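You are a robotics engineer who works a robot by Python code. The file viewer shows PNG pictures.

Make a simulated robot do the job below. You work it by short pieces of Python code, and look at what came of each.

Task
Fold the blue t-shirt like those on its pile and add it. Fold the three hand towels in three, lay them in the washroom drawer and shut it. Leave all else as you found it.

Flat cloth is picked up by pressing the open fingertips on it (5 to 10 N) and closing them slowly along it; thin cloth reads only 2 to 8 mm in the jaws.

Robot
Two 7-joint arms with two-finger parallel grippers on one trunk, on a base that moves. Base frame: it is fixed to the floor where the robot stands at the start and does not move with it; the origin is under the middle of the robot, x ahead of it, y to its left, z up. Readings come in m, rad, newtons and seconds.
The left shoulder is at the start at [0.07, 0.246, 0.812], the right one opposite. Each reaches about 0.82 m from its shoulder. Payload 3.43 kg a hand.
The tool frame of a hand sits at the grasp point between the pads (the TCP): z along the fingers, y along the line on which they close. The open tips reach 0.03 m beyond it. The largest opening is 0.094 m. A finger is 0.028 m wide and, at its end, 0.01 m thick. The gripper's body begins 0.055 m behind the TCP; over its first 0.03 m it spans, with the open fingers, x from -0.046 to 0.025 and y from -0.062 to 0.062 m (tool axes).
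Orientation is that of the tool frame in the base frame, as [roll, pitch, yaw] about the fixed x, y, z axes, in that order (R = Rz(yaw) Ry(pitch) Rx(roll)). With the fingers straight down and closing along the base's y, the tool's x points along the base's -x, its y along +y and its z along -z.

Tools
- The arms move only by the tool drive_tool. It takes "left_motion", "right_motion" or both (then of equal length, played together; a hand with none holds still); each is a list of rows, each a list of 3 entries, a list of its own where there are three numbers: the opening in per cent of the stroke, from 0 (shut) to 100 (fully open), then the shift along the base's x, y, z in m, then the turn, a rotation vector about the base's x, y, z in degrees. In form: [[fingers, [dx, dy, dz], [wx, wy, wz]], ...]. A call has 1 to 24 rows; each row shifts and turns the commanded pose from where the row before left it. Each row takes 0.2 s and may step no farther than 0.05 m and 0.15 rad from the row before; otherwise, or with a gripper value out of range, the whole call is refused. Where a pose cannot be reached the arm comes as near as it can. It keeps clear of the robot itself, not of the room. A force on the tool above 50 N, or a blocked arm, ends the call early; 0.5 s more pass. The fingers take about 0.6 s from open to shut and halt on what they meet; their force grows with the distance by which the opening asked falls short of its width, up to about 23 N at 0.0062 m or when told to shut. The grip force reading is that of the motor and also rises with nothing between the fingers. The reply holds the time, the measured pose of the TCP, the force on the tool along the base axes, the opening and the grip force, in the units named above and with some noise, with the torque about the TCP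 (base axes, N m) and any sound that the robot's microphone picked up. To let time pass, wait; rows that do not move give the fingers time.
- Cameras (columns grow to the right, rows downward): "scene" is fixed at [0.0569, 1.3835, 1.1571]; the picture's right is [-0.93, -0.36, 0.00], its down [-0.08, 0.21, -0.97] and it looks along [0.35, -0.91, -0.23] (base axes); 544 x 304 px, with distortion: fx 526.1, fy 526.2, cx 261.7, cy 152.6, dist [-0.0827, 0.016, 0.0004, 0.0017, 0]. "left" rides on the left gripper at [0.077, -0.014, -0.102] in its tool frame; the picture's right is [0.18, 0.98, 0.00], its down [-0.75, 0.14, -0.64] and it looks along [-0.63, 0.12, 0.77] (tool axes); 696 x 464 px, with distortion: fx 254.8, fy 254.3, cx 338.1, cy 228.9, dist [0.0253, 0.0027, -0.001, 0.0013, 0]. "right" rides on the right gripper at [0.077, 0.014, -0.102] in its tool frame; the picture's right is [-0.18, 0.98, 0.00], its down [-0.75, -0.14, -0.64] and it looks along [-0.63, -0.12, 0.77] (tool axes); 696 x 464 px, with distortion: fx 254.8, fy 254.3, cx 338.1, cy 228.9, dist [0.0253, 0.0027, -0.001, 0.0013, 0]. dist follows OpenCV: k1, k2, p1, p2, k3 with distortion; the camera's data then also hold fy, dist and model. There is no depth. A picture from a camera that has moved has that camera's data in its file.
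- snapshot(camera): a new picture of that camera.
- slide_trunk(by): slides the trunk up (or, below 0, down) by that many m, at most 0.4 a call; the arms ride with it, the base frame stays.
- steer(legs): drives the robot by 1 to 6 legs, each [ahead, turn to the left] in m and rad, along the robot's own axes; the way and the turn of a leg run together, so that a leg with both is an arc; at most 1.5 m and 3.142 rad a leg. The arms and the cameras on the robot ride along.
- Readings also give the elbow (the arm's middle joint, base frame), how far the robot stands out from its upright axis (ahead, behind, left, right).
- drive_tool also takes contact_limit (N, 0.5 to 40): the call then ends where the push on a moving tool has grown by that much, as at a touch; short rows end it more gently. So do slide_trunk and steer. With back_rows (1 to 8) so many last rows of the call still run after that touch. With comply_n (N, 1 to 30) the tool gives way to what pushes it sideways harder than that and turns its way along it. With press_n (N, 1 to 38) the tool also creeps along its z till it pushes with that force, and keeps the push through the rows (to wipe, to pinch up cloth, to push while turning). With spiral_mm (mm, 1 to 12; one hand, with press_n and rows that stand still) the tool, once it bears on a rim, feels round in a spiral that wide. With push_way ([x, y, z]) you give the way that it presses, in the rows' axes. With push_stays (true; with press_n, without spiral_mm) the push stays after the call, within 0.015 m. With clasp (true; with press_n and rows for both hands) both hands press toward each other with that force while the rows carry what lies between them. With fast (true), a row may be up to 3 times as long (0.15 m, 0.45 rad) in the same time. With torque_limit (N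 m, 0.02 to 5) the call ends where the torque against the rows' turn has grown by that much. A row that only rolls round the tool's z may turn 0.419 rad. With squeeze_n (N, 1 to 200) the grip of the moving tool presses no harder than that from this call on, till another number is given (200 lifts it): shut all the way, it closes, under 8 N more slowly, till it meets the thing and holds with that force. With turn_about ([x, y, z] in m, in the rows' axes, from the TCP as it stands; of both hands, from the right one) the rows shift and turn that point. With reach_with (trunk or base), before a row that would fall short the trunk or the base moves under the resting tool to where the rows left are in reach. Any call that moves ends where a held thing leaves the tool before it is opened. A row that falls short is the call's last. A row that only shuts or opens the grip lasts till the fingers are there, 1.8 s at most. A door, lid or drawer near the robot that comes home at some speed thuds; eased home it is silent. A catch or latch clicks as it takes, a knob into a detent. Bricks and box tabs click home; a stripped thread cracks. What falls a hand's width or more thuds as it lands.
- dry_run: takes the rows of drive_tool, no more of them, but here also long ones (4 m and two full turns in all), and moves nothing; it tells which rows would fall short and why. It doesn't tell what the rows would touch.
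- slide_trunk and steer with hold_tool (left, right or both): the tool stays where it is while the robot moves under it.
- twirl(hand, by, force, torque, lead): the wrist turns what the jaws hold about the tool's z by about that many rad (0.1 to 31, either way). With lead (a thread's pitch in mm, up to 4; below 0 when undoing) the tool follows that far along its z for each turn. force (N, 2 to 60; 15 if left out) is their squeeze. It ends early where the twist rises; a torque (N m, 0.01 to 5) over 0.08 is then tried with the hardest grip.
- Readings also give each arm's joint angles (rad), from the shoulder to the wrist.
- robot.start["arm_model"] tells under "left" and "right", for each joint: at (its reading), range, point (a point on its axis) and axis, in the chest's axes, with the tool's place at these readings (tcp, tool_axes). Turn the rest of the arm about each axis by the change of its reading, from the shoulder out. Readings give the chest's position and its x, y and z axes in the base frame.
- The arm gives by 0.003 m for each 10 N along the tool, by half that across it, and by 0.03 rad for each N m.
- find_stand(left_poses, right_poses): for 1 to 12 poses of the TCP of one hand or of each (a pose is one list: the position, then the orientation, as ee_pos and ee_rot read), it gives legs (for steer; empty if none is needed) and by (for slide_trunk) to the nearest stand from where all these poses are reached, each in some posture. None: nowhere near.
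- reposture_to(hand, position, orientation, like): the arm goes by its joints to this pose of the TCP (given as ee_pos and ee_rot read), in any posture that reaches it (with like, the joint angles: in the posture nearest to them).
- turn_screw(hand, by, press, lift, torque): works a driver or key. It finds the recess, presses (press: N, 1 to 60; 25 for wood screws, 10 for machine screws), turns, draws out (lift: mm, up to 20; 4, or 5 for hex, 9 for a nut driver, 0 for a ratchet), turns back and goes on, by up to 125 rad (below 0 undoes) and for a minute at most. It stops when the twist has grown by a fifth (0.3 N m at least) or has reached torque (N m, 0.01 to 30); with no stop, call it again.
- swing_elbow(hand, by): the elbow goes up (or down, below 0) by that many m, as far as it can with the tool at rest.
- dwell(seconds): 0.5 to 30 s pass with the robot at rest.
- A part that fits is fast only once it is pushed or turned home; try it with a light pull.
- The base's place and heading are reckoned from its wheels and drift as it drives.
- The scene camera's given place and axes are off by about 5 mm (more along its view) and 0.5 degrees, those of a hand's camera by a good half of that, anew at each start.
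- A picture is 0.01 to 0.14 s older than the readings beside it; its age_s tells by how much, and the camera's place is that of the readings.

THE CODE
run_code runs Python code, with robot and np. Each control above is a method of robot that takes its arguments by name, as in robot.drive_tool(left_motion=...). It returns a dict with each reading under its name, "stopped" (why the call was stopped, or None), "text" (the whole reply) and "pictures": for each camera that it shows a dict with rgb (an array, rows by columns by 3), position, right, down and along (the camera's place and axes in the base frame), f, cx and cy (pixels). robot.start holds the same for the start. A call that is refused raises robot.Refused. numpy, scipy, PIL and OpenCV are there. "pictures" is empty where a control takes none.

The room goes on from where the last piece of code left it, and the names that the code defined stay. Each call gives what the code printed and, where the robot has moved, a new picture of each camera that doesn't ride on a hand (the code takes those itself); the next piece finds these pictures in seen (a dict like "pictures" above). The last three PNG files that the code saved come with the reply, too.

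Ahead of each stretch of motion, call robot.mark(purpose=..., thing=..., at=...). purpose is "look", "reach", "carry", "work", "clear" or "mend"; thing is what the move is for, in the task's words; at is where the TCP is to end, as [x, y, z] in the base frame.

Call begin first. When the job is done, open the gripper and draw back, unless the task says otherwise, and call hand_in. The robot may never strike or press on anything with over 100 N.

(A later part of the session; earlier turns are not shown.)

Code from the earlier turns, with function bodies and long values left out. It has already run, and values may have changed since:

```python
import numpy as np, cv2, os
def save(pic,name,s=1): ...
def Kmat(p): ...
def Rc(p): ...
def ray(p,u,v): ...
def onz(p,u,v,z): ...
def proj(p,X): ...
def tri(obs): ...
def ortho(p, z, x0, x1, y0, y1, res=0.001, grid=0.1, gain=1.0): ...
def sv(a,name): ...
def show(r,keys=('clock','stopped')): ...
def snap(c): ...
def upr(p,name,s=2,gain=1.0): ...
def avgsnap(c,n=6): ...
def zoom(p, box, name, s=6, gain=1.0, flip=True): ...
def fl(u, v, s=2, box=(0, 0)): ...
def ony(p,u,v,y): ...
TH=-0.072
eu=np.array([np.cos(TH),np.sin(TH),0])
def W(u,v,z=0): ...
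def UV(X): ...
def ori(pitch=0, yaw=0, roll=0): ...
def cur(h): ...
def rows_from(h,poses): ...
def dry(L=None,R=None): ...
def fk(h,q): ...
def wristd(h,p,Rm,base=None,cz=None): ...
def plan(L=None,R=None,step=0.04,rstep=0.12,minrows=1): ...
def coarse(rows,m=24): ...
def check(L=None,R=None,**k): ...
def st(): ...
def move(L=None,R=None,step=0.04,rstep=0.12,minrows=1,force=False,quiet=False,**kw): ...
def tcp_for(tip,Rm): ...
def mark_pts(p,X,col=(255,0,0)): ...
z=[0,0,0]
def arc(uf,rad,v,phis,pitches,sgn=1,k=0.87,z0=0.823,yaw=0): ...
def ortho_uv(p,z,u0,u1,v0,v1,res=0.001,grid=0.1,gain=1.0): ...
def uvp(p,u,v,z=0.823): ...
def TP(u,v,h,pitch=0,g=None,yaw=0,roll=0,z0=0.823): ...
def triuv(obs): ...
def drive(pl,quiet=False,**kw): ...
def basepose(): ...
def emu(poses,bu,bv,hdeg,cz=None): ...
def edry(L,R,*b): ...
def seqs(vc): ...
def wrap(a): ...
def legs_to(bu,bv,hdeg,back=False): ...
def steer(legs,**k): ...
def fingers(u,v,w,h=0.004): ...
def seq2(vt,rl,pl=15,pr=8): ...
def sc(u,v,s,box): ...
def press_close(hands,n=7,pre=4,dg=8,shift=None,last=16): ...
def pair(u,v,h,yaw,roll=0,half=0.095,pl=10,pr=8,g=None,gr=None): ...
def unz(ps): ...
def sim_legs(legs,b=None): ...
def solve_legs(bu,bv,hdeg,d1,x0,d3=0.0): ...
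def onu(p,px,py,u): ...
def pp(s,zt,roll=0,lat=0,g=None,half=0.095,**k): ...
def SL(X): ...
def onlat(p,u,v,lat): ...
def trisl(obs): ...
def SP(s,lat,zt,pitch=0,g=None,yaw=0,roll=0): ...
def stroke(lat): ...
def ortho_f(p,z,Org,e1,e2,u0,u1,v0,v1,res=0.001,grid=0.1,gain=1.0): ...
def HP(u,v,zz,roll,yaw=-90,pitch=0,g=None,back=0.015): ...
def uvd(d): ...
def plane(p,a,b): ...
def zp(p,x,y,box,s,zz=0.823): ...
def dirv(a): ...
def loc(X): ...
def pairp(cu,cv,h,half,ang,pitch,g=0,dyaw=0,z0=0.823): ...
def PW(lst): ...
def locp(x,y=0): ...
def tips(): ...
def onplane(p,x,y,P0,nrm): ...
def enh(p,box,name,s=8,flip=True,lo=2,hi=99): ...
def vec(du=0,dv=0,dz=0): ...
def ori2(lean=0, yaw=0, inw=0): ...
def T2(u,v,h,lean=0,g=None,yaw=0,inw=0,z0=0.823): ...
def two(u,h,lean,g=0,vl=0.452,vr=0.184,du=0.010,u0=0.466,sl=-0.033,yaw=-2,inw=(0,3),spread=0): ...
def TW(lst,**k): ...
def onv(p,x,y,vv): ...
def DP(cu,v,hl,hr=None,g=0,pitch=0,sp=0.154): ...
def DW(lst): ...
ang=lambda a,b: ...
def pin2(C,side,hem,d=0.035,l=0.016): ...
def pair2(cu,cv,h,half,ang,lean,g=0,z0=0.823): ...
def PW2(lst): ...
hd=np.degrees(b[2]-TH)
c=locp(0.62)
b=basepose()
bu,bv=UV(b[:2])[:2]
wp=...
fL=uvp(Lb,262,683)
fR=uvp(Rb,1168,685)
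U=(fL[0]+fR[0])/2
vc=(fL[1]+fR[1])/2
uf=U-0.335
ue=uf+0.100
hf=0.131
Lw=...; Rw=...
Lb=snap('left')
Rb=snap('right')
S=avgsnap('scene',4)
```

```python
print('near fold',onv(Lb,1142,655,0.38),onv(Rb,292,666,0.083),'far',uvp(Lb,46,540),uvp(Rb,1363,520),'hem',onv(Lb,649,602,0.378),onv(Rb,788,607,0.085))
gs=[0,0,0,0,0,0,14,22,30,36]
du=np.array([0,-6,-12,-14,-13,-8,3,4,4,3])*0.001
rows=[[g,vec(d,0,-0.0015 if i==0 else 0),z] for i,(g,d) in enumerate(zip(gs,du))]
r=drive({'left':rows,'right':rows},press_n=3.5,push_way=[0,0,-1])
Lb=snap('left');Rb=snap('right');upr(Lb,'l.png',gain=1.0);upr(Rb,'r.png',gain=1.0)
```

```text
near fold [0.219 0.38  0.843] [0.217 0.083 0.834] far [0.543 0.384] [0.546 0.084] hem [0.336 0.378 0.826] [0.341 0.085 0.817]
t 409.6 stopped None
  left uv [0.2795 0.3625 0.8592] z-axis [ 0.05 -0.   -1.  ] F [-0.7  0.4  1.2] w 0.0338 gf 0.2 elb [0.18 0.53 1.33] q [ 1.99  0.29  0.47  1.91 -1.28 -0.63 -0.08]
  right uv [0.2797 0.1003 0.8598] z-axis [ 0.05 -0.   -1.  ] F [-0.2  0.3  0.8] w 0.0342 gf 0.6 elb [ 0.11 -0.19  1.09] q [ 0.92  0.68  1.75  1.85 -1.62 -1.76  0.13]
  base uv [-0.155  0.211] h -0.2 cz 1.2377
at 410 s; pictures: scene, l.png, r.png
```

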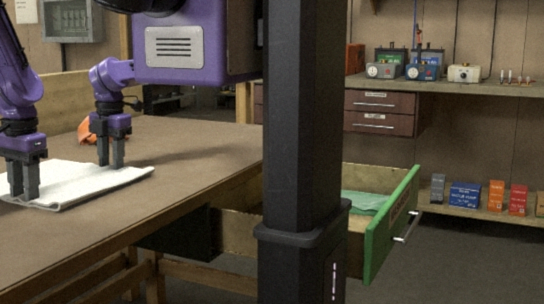

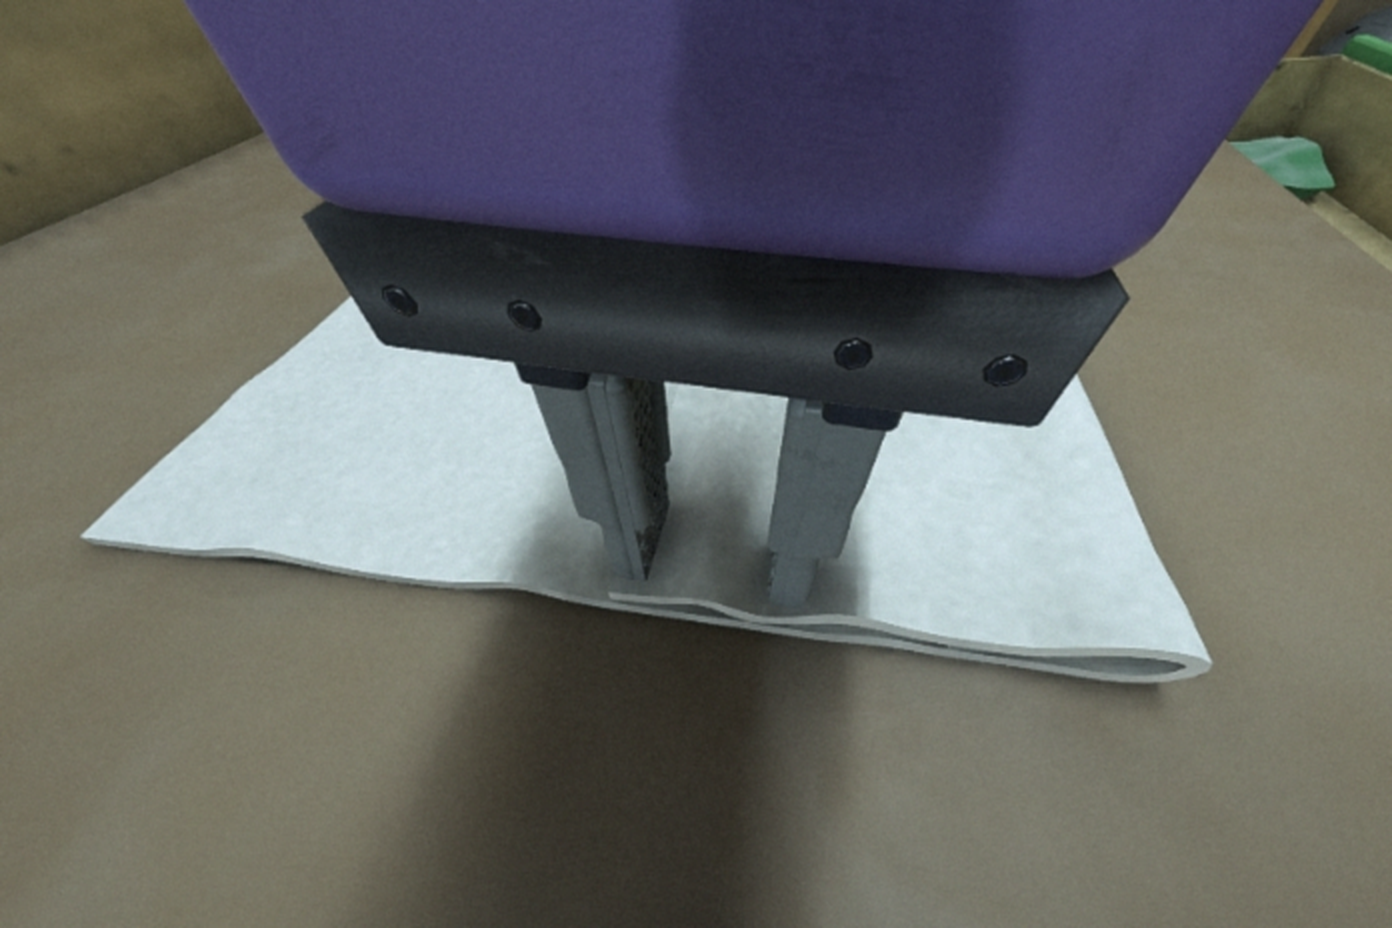

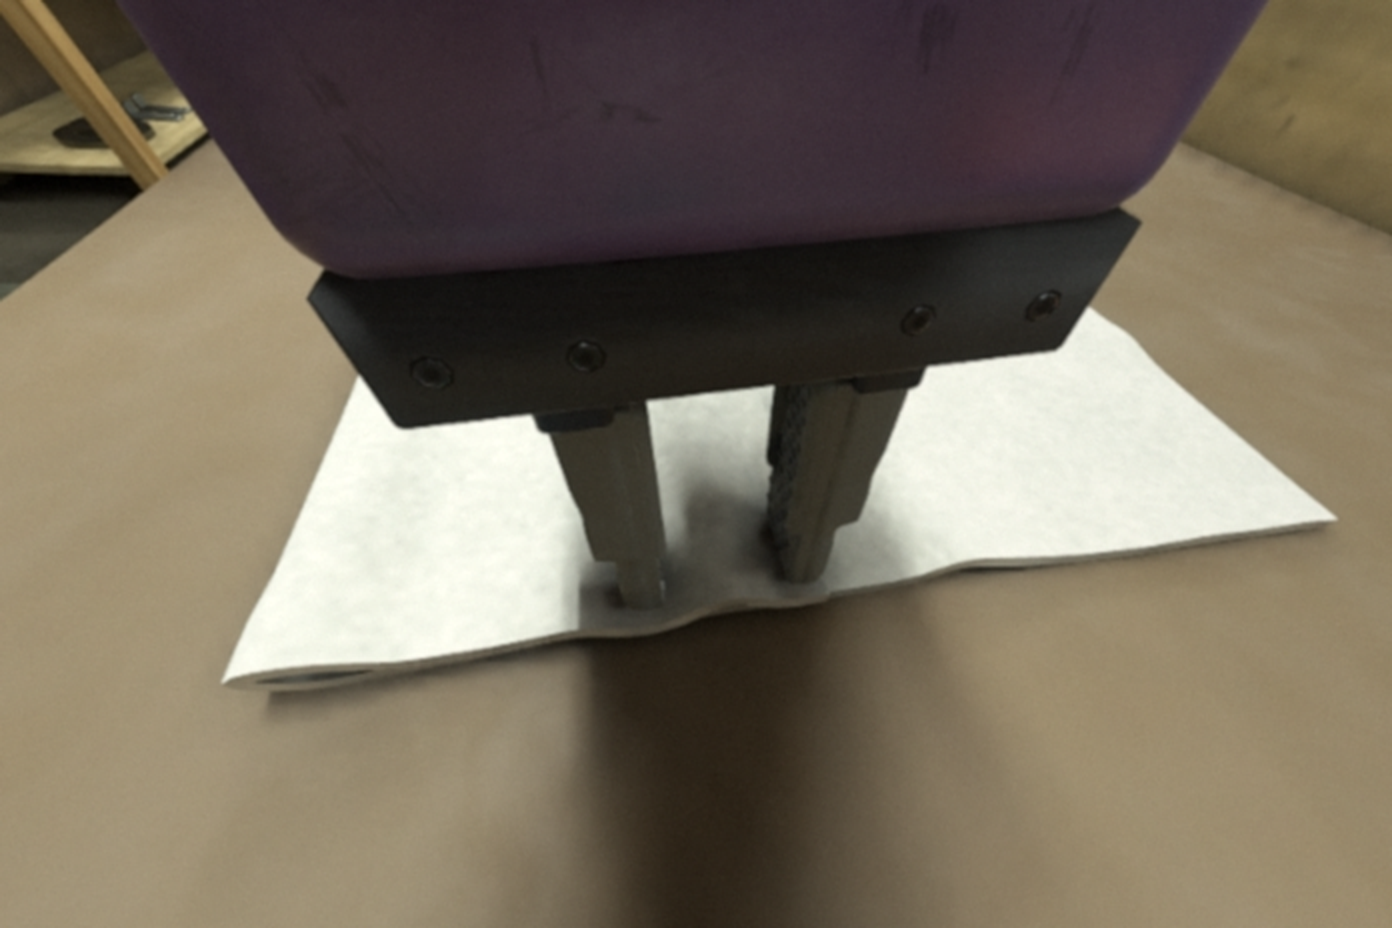

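```python
print('near fold',onv(Lb,1212,664,0.381),onv(Rb,222,684,0.083),'far',uvp(Lb,81,538),uvp(Rb,1337,519),'hem',onv(Lb,610,595,0.378),onv(Rb,830,595,0.085))
robot.mark(purpose='reach',thing='white hand towel',at=[float(x) for x in W(0.46,vc+0.132,0.853)])
Lw,Rw=PW2([(0.285,vc,0.035,0.131,0,2,40),(0.37,vc,0.07,0.132,0,0,45),(0.44,vc,0.05,0.132,0,0,45)])
move(Lw,Rw,step=[0.02,0.035,0.03])
Lb=snap('left');Rb=snap('right');upr(Lb,'l.png',gain=1.0);upr(Rb,'r.png',gain=1.0)
```

```text
near fold [0.167 0.381 0.842] [0.163 0.083 0.83 ] far [0.489 0.383] [0.493 0.085] hem [0.308 0.378 0.824] [0.314 0.085 0.82 ]
t 411.5 stopped None
  left uv [0.4399 0.3636 0.9027] z-axis [-0. -0. -1.] F [0.  0.1 0. ] w 0.0418 gf 0.0 elb [0.2  0.52 1.27] q [ 1.77  0.27  0.73  1.19 -0.7  -1.13 -0.61]
  right uv [0.4402 0.0995 0.9024] z-axis [-0.    0.01 -1.  ] F [ 0.7 -0.2  0.1] w 0.0414 gf 0.0 elb [ 0.17 -0.1   1.12] q [ 1.13  0.34  1.87  1.13 -1.43 -1.83 -0.26]
  base uv [-0.155  0.211] h -0.2 cz 1.2372
at 411 s; pictures: scene, l.png, r.png
```

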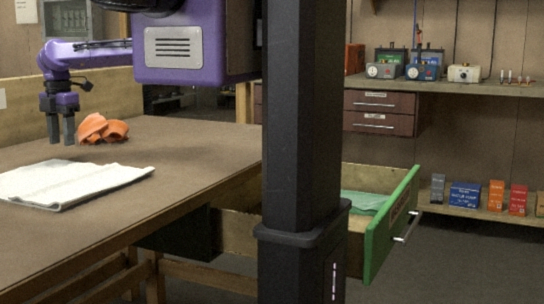

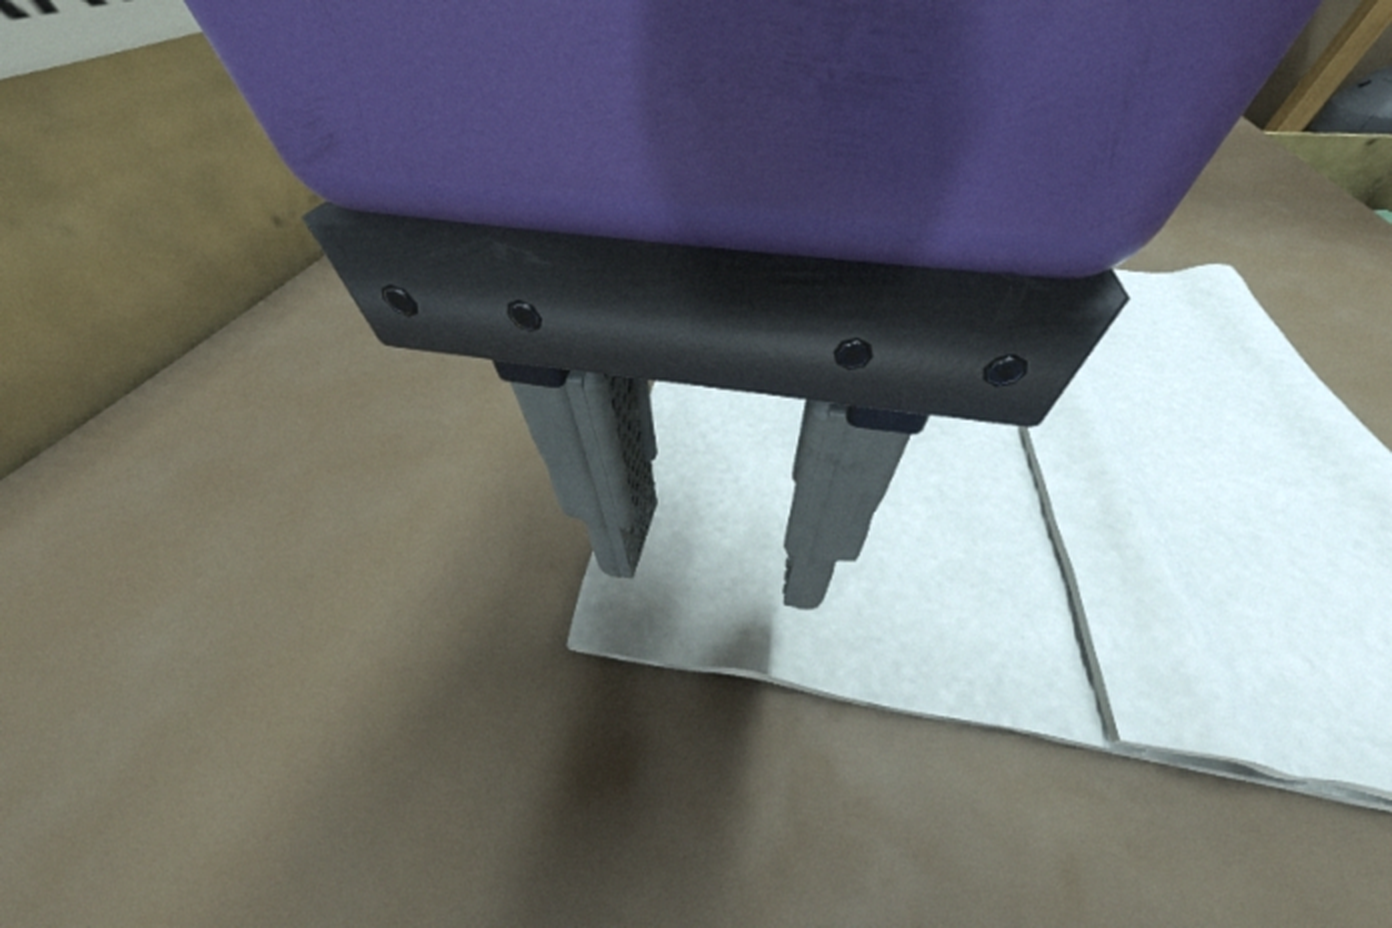

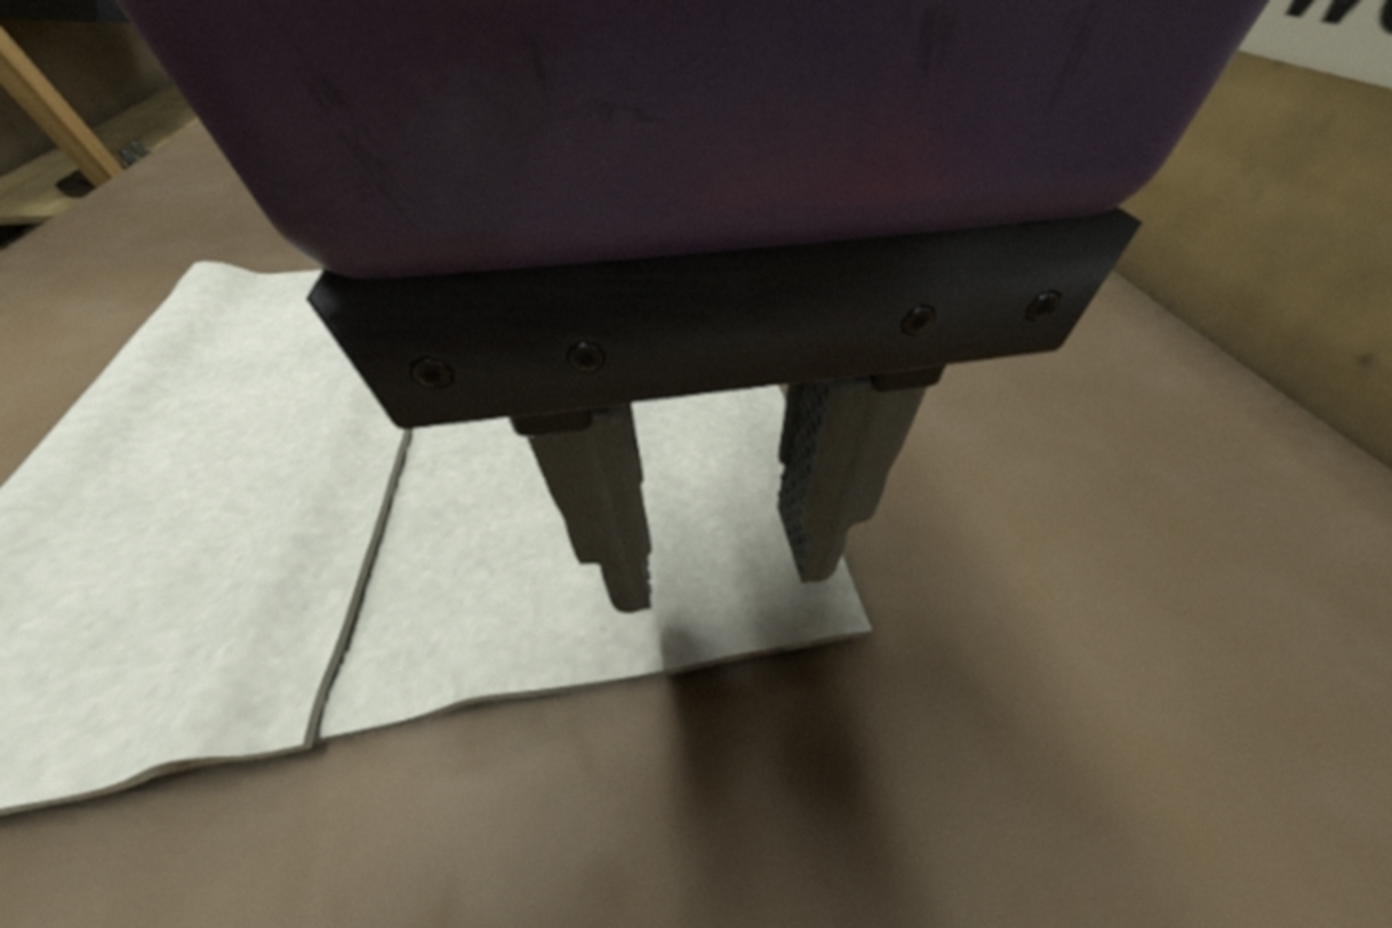

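```python
cL=uvp(Lb,567,646);cR=uvp(Rb,871,628);print(cL,cR,'flap',uvp(Lb,1117,740,0.827),uvp(Rb,305,745,0.827))
Lw=[T2(cL[0]-0.035,cL[1]-0.016,0.007,0,45,-90,0)];Rw=[T2(cR[0]-0.035,cR[1]+0.016,0.007,0,45,90,0)]
move(Lw,Rw,step=0.018,quiet=True)
r=press_close(['left','right'],n=7,pre=3,dg=7,shift={'left':-0.012*eu,'right':-0.012*eu})
if min(r['left_gripper_width'],r['right_gripper_width'])>0.003:
    robot.mark(purpose='work',thing='white hand towel',at=[float(x) for x in W(0.21,vc+0.132,0.87)])
    pl_,pr_=UV(cur('left')[0]),UV(cur('right')[0]);u0=(pl_[0]+pr_[0])/2
    K=dict(vl=pl_[1],vr=pr_[1],du=0.002,u0=u0,sl=0.0,yaw=0,inw=(0,0),spread=-0.001)
    Lw,Rw=TW([(u0-0.013,0.028,0),(0.39,0.068,6),(0.335,0.108,14),(0.28,0.078,20),(0.237,0.036,18),(0.220,0.014,8)],**K)
    move(Lw,Rw,step=0.022)
Lb=snap('left');Rb=snap('right');upr(Lb,'l.png',gain=1.0);upr(Rb,'r.png',gain=1.0)
```

```text
[0.488 0.382] [0.495 0.086] flap [0.308 0.378] [0.311 0.083]
pressed [('left', 0.8538, [-0.5, 0.5, 6.9]), ('right', 0.8539, [1.8, -0.4, 5.5])]
t 421.5 stopped None
  left uv [0.4415 0.3658 0.8538] z-axis [ 0.01 -0.   -1.  ] F [ 2.5 -1.1  7.3] w 0.0065 gf 5.5 elb [0.2  0.5  1.24] q [ 1.65  0.22  0.7   1.08 -0.72 -1.05 -0.67]
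  right uv [0.4477 0.1031 0.8537] z-axis [ 0.01  0.   -1.  ] F [1.4 0.6 6.6] w 0.0061 gf 6.4 elb [ 0.17 -0.08  1.11] q [ 1.09  0.25  1.84  0.95 -1.52 -1.68 -0.39]
  base uv [-0.155  0.211] h -0.2 cz 1.2367
t 425.1 stopped None
  left uv [0.217  0.3654 0.864 ] z-axis [ 0.14  0.   -0.99] F [ 2.3 -0.7  5.7] w 0.003 gf 22.9 elb [0.18 0.49 1.36] q [ 2.12  0.13  0.35  2.18 -1.87 -0.48  0.6 ]
  right uv [0.2147 0.1043 0.8652] z-axis [ 0.14 -0.   -0.99] F [1.1 0.1 3.6] w 0.0046 gf 22.8 elb [ 0.1  -0.22  1.1 ] q [ 0.93  0.77  1.62  2.13 -1.77 -1.74  0.35]
  base uv [-0.155  0.211] h -0.2 cz 1.2374
at 425 s; pictures: scene, l.png, r.png
```

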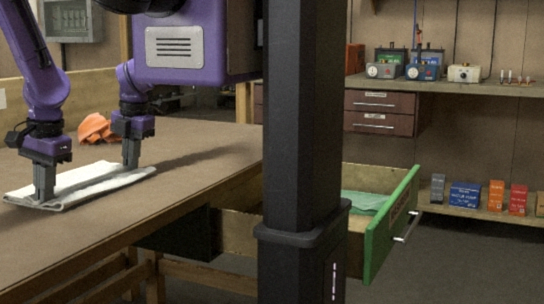

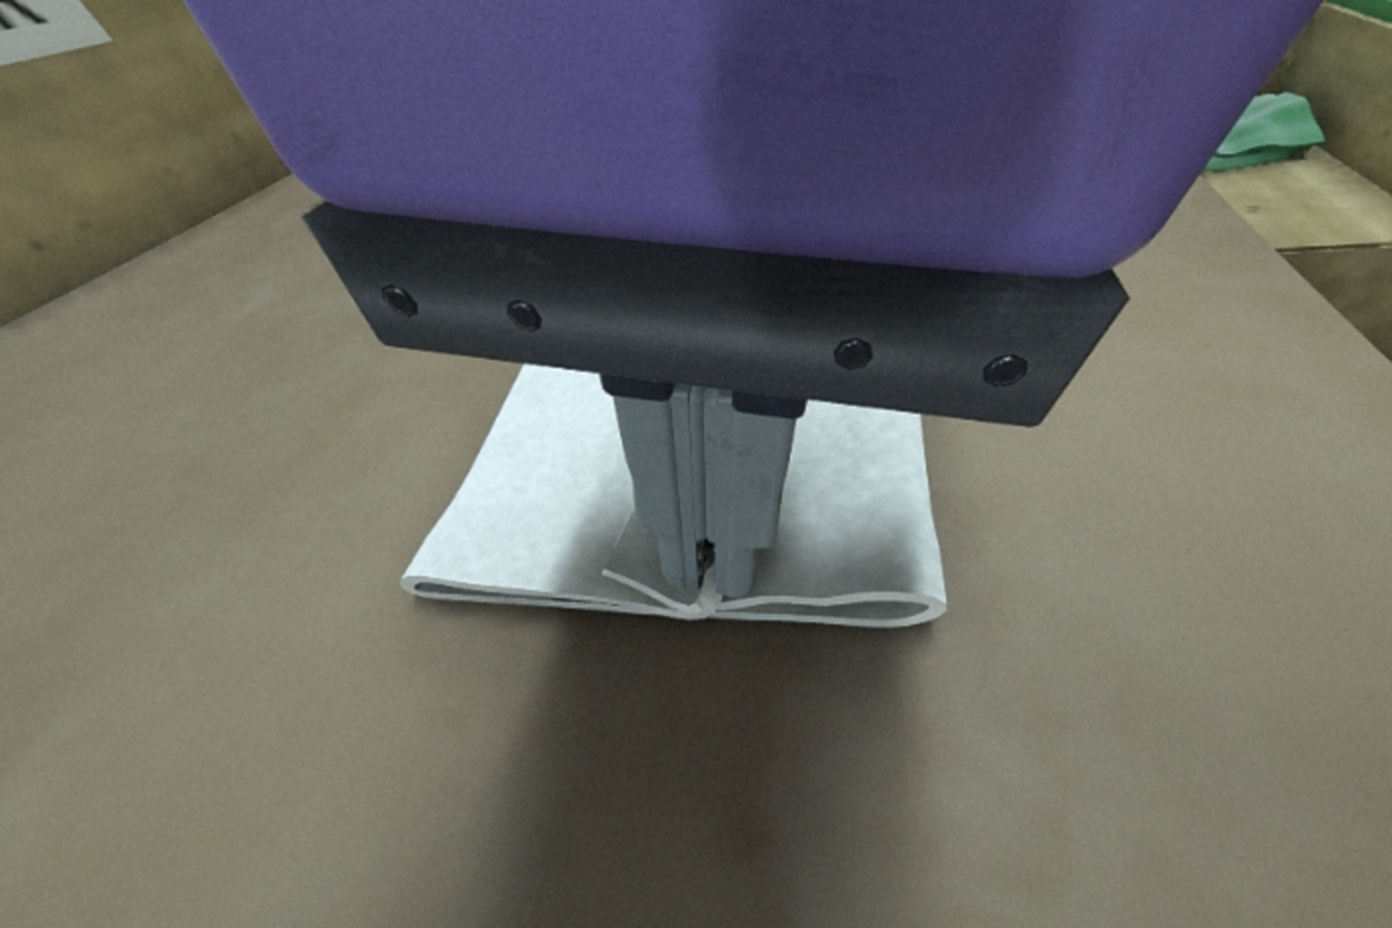

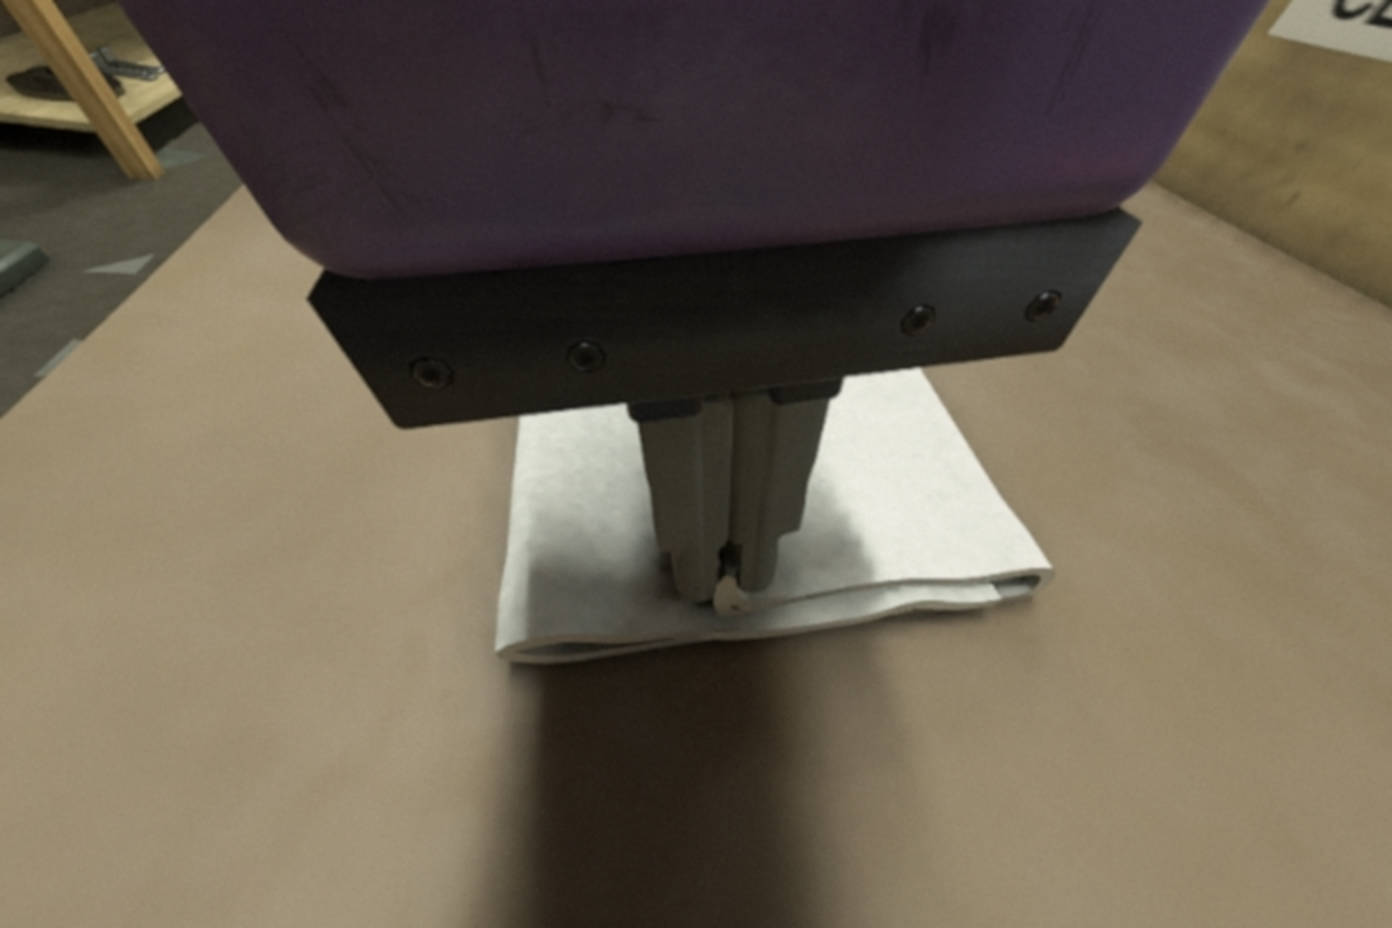

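```python
print('L far',onv(Lb,401,582,0.382),'near',onv(Lb,946,607,0.381),'R far',onv(Rb,1054,572,0.086),'near',onv(Rb,496,652,0.083))
Lw,Rw=TW([(0.216,0.019,6,20),(0.212,0.034,3,26)],**K)
K2=dict(vl=vc+0.092,vr=vc-0.088,du=0.002,u0=0.25,sl=0,yaw=0,inw=(5,5),spread=0)
L2,R2=TW([(0.25,0.055,0,10),(0.275,0.04,0,0)],**K2)
move(Lw+L2,Rw+R2,step=[0.005,0.012,0.025,0.025])
Lb=snap('left');Rb=snap('right');upr(Lb,'l.png',gain=1.0);upr(Rb,'r.png',gain=1.0)
S=avgsnap('scene',4);zoom(S,(0,100,200,260),'s.png',s=6,gain=0.9,flip=False)
```

```text
L far [0.323 0.382 0.827] near [0.16  0.381 0.845] R far [0.326 0.086 0.834] near [0.16  0.083 0.832]
t 427.5 stopped None
  left uv [0.2762 0.3265 0.8915] z-axis [-0.01 -0.08 -1.  ] F [ 0.4  0.  -0.6] w 0.0 gf 18.4 elb [0.18 0.52 1.35] q [ 2.07  0.26  0.52  1.91 -0.98 -0.63 -0.27]
  right uv [0.2745 0.1399 0.8915] z-axis [-0.    0.08 -1.  ] F [ 0.5 -0.3  0. ] w 0.0 gf 17.4 elb [ 0.13 -0.18  1.1 ] q [ 1.    0.62  1.74  1.86 -1.48 -1.76  0.18]
  base uv [-0.155  0.211] h -0.2 cz 1.2365
at 428 s; pictures: scene, l.png, r.png, s.png
```

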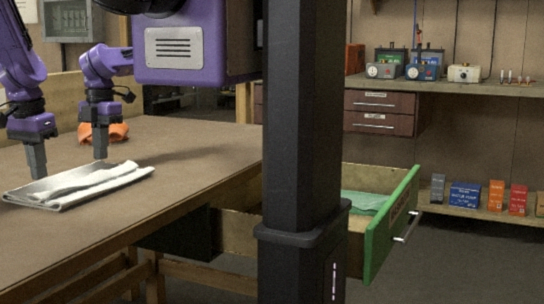

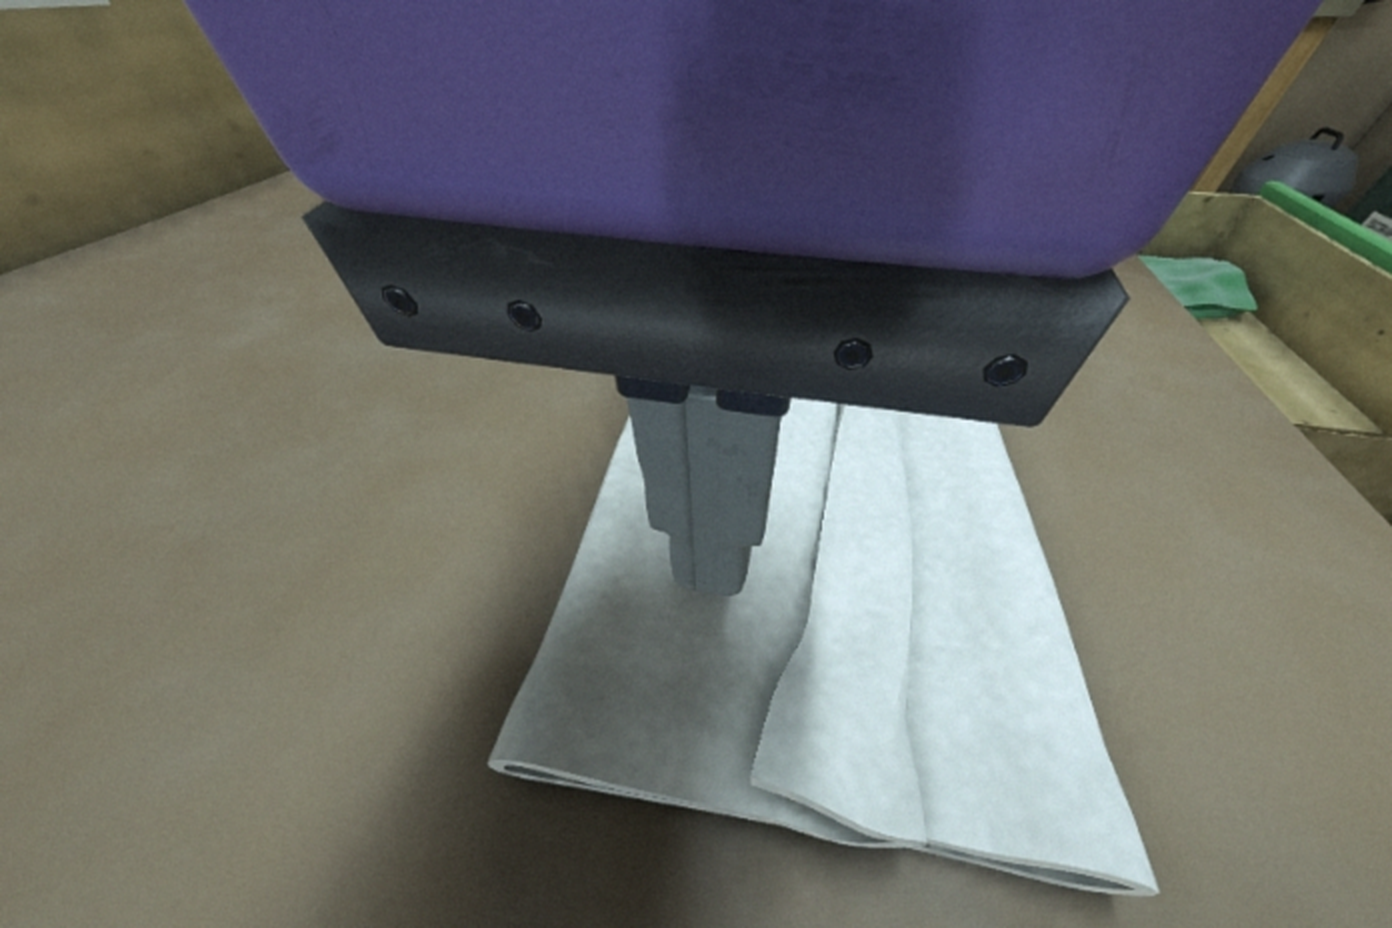

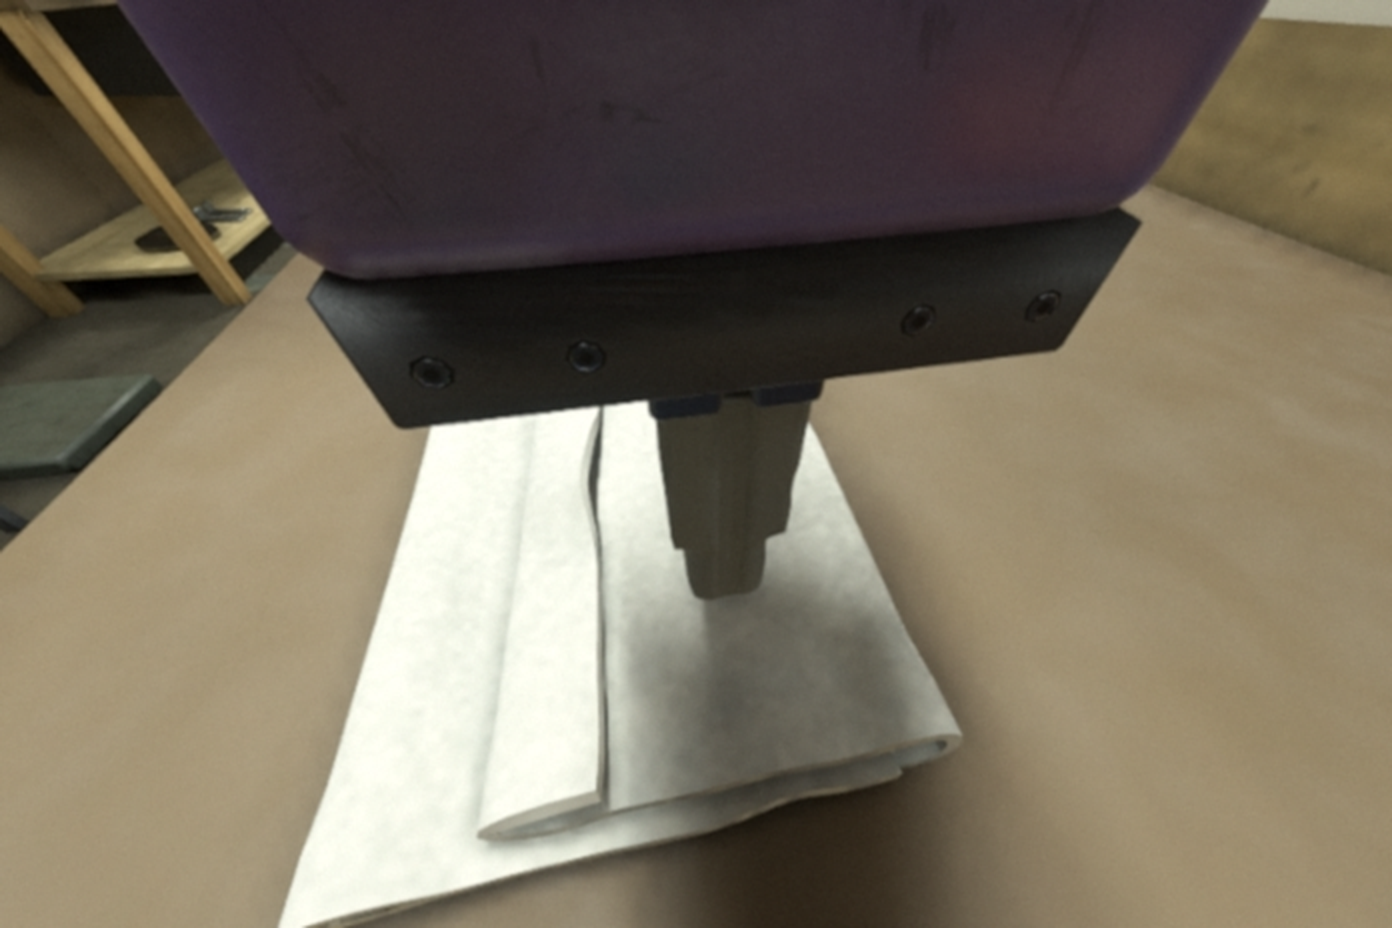

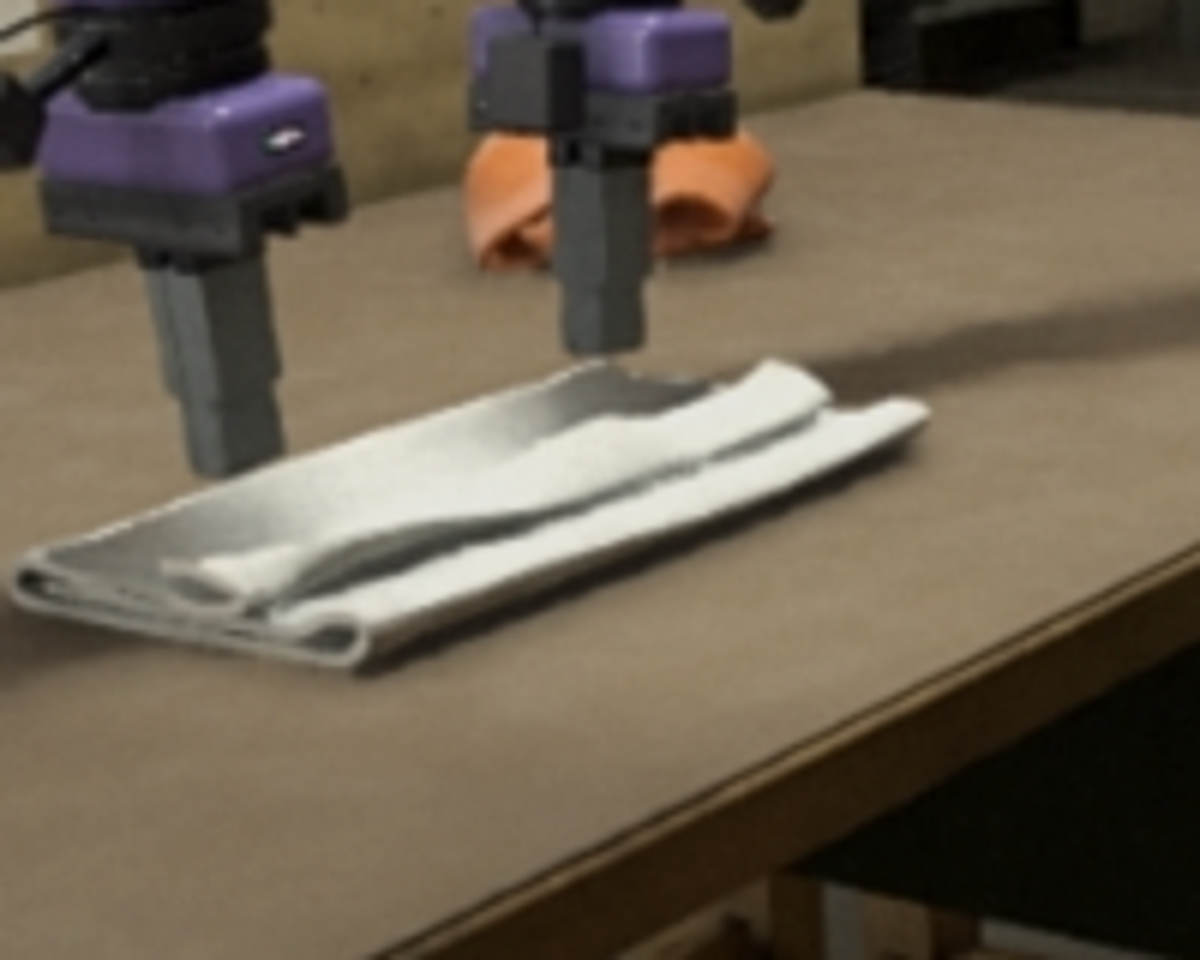

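```python
Lw,Rw=TW([(0.262,0.0135,0,0),(0.238,0.012,0,0),(0.208,0.0145,0,0),(0.186,0.020,0,0),(0.168,0.028,0,0)],**K2)
Lw+=[TP(0.165,vc+0.095,0.06,0,30,yaw=-65),TP(0.185,vc+0.095,0.085,0,62,yaw=-20)]
Rw+=[TP(0.165,vc-0.093,0.06,0,30,yaw=65),TP(0.185,vc-0.093,0.085,0,62,yaw=20)]
move(Lw,Rw,step=[0.018,0.012,0.012,0.012,0.014,0.025,0.03],rstep=0.145)
Lb=snap('left');Rb=snap('right');upr(Lb,'l.png',gain=1.0);upr(Rb,'r.png',gain=1.0)
S=avgsnap('scene',4);zoom(S,(0,100,200,260),'s.png',s=6,gain=0.9,flip=False)
```

```text
t 431.7 stopped None
  left uv [0.1849 0.3259 0.9386] z-axis [-0. -0. -1.] F [-0.1  0.2 -0.5] w 0.0581 gf 0.0 elb [0.12 0.44 1.44] q [ 2.44 -0.03  0.44  2.28 -0.82 -0.37  0.99]
  right uv [0.1849 0.1389 0.9373] z-axis [ 0. -0. -1.] F [0.3 0.3 0.2] w 0.0581 gf 0.0 elb [ 0.13 -0.19  1.13] q [ 1.12  0.68  1.63  2.2  -1.36 -1.94  1.78]
  base uv [-0.155  0.211] h -0.2 cz 1.2371
at 432 s; pictures: scene, l.png, r.png, s.png
```

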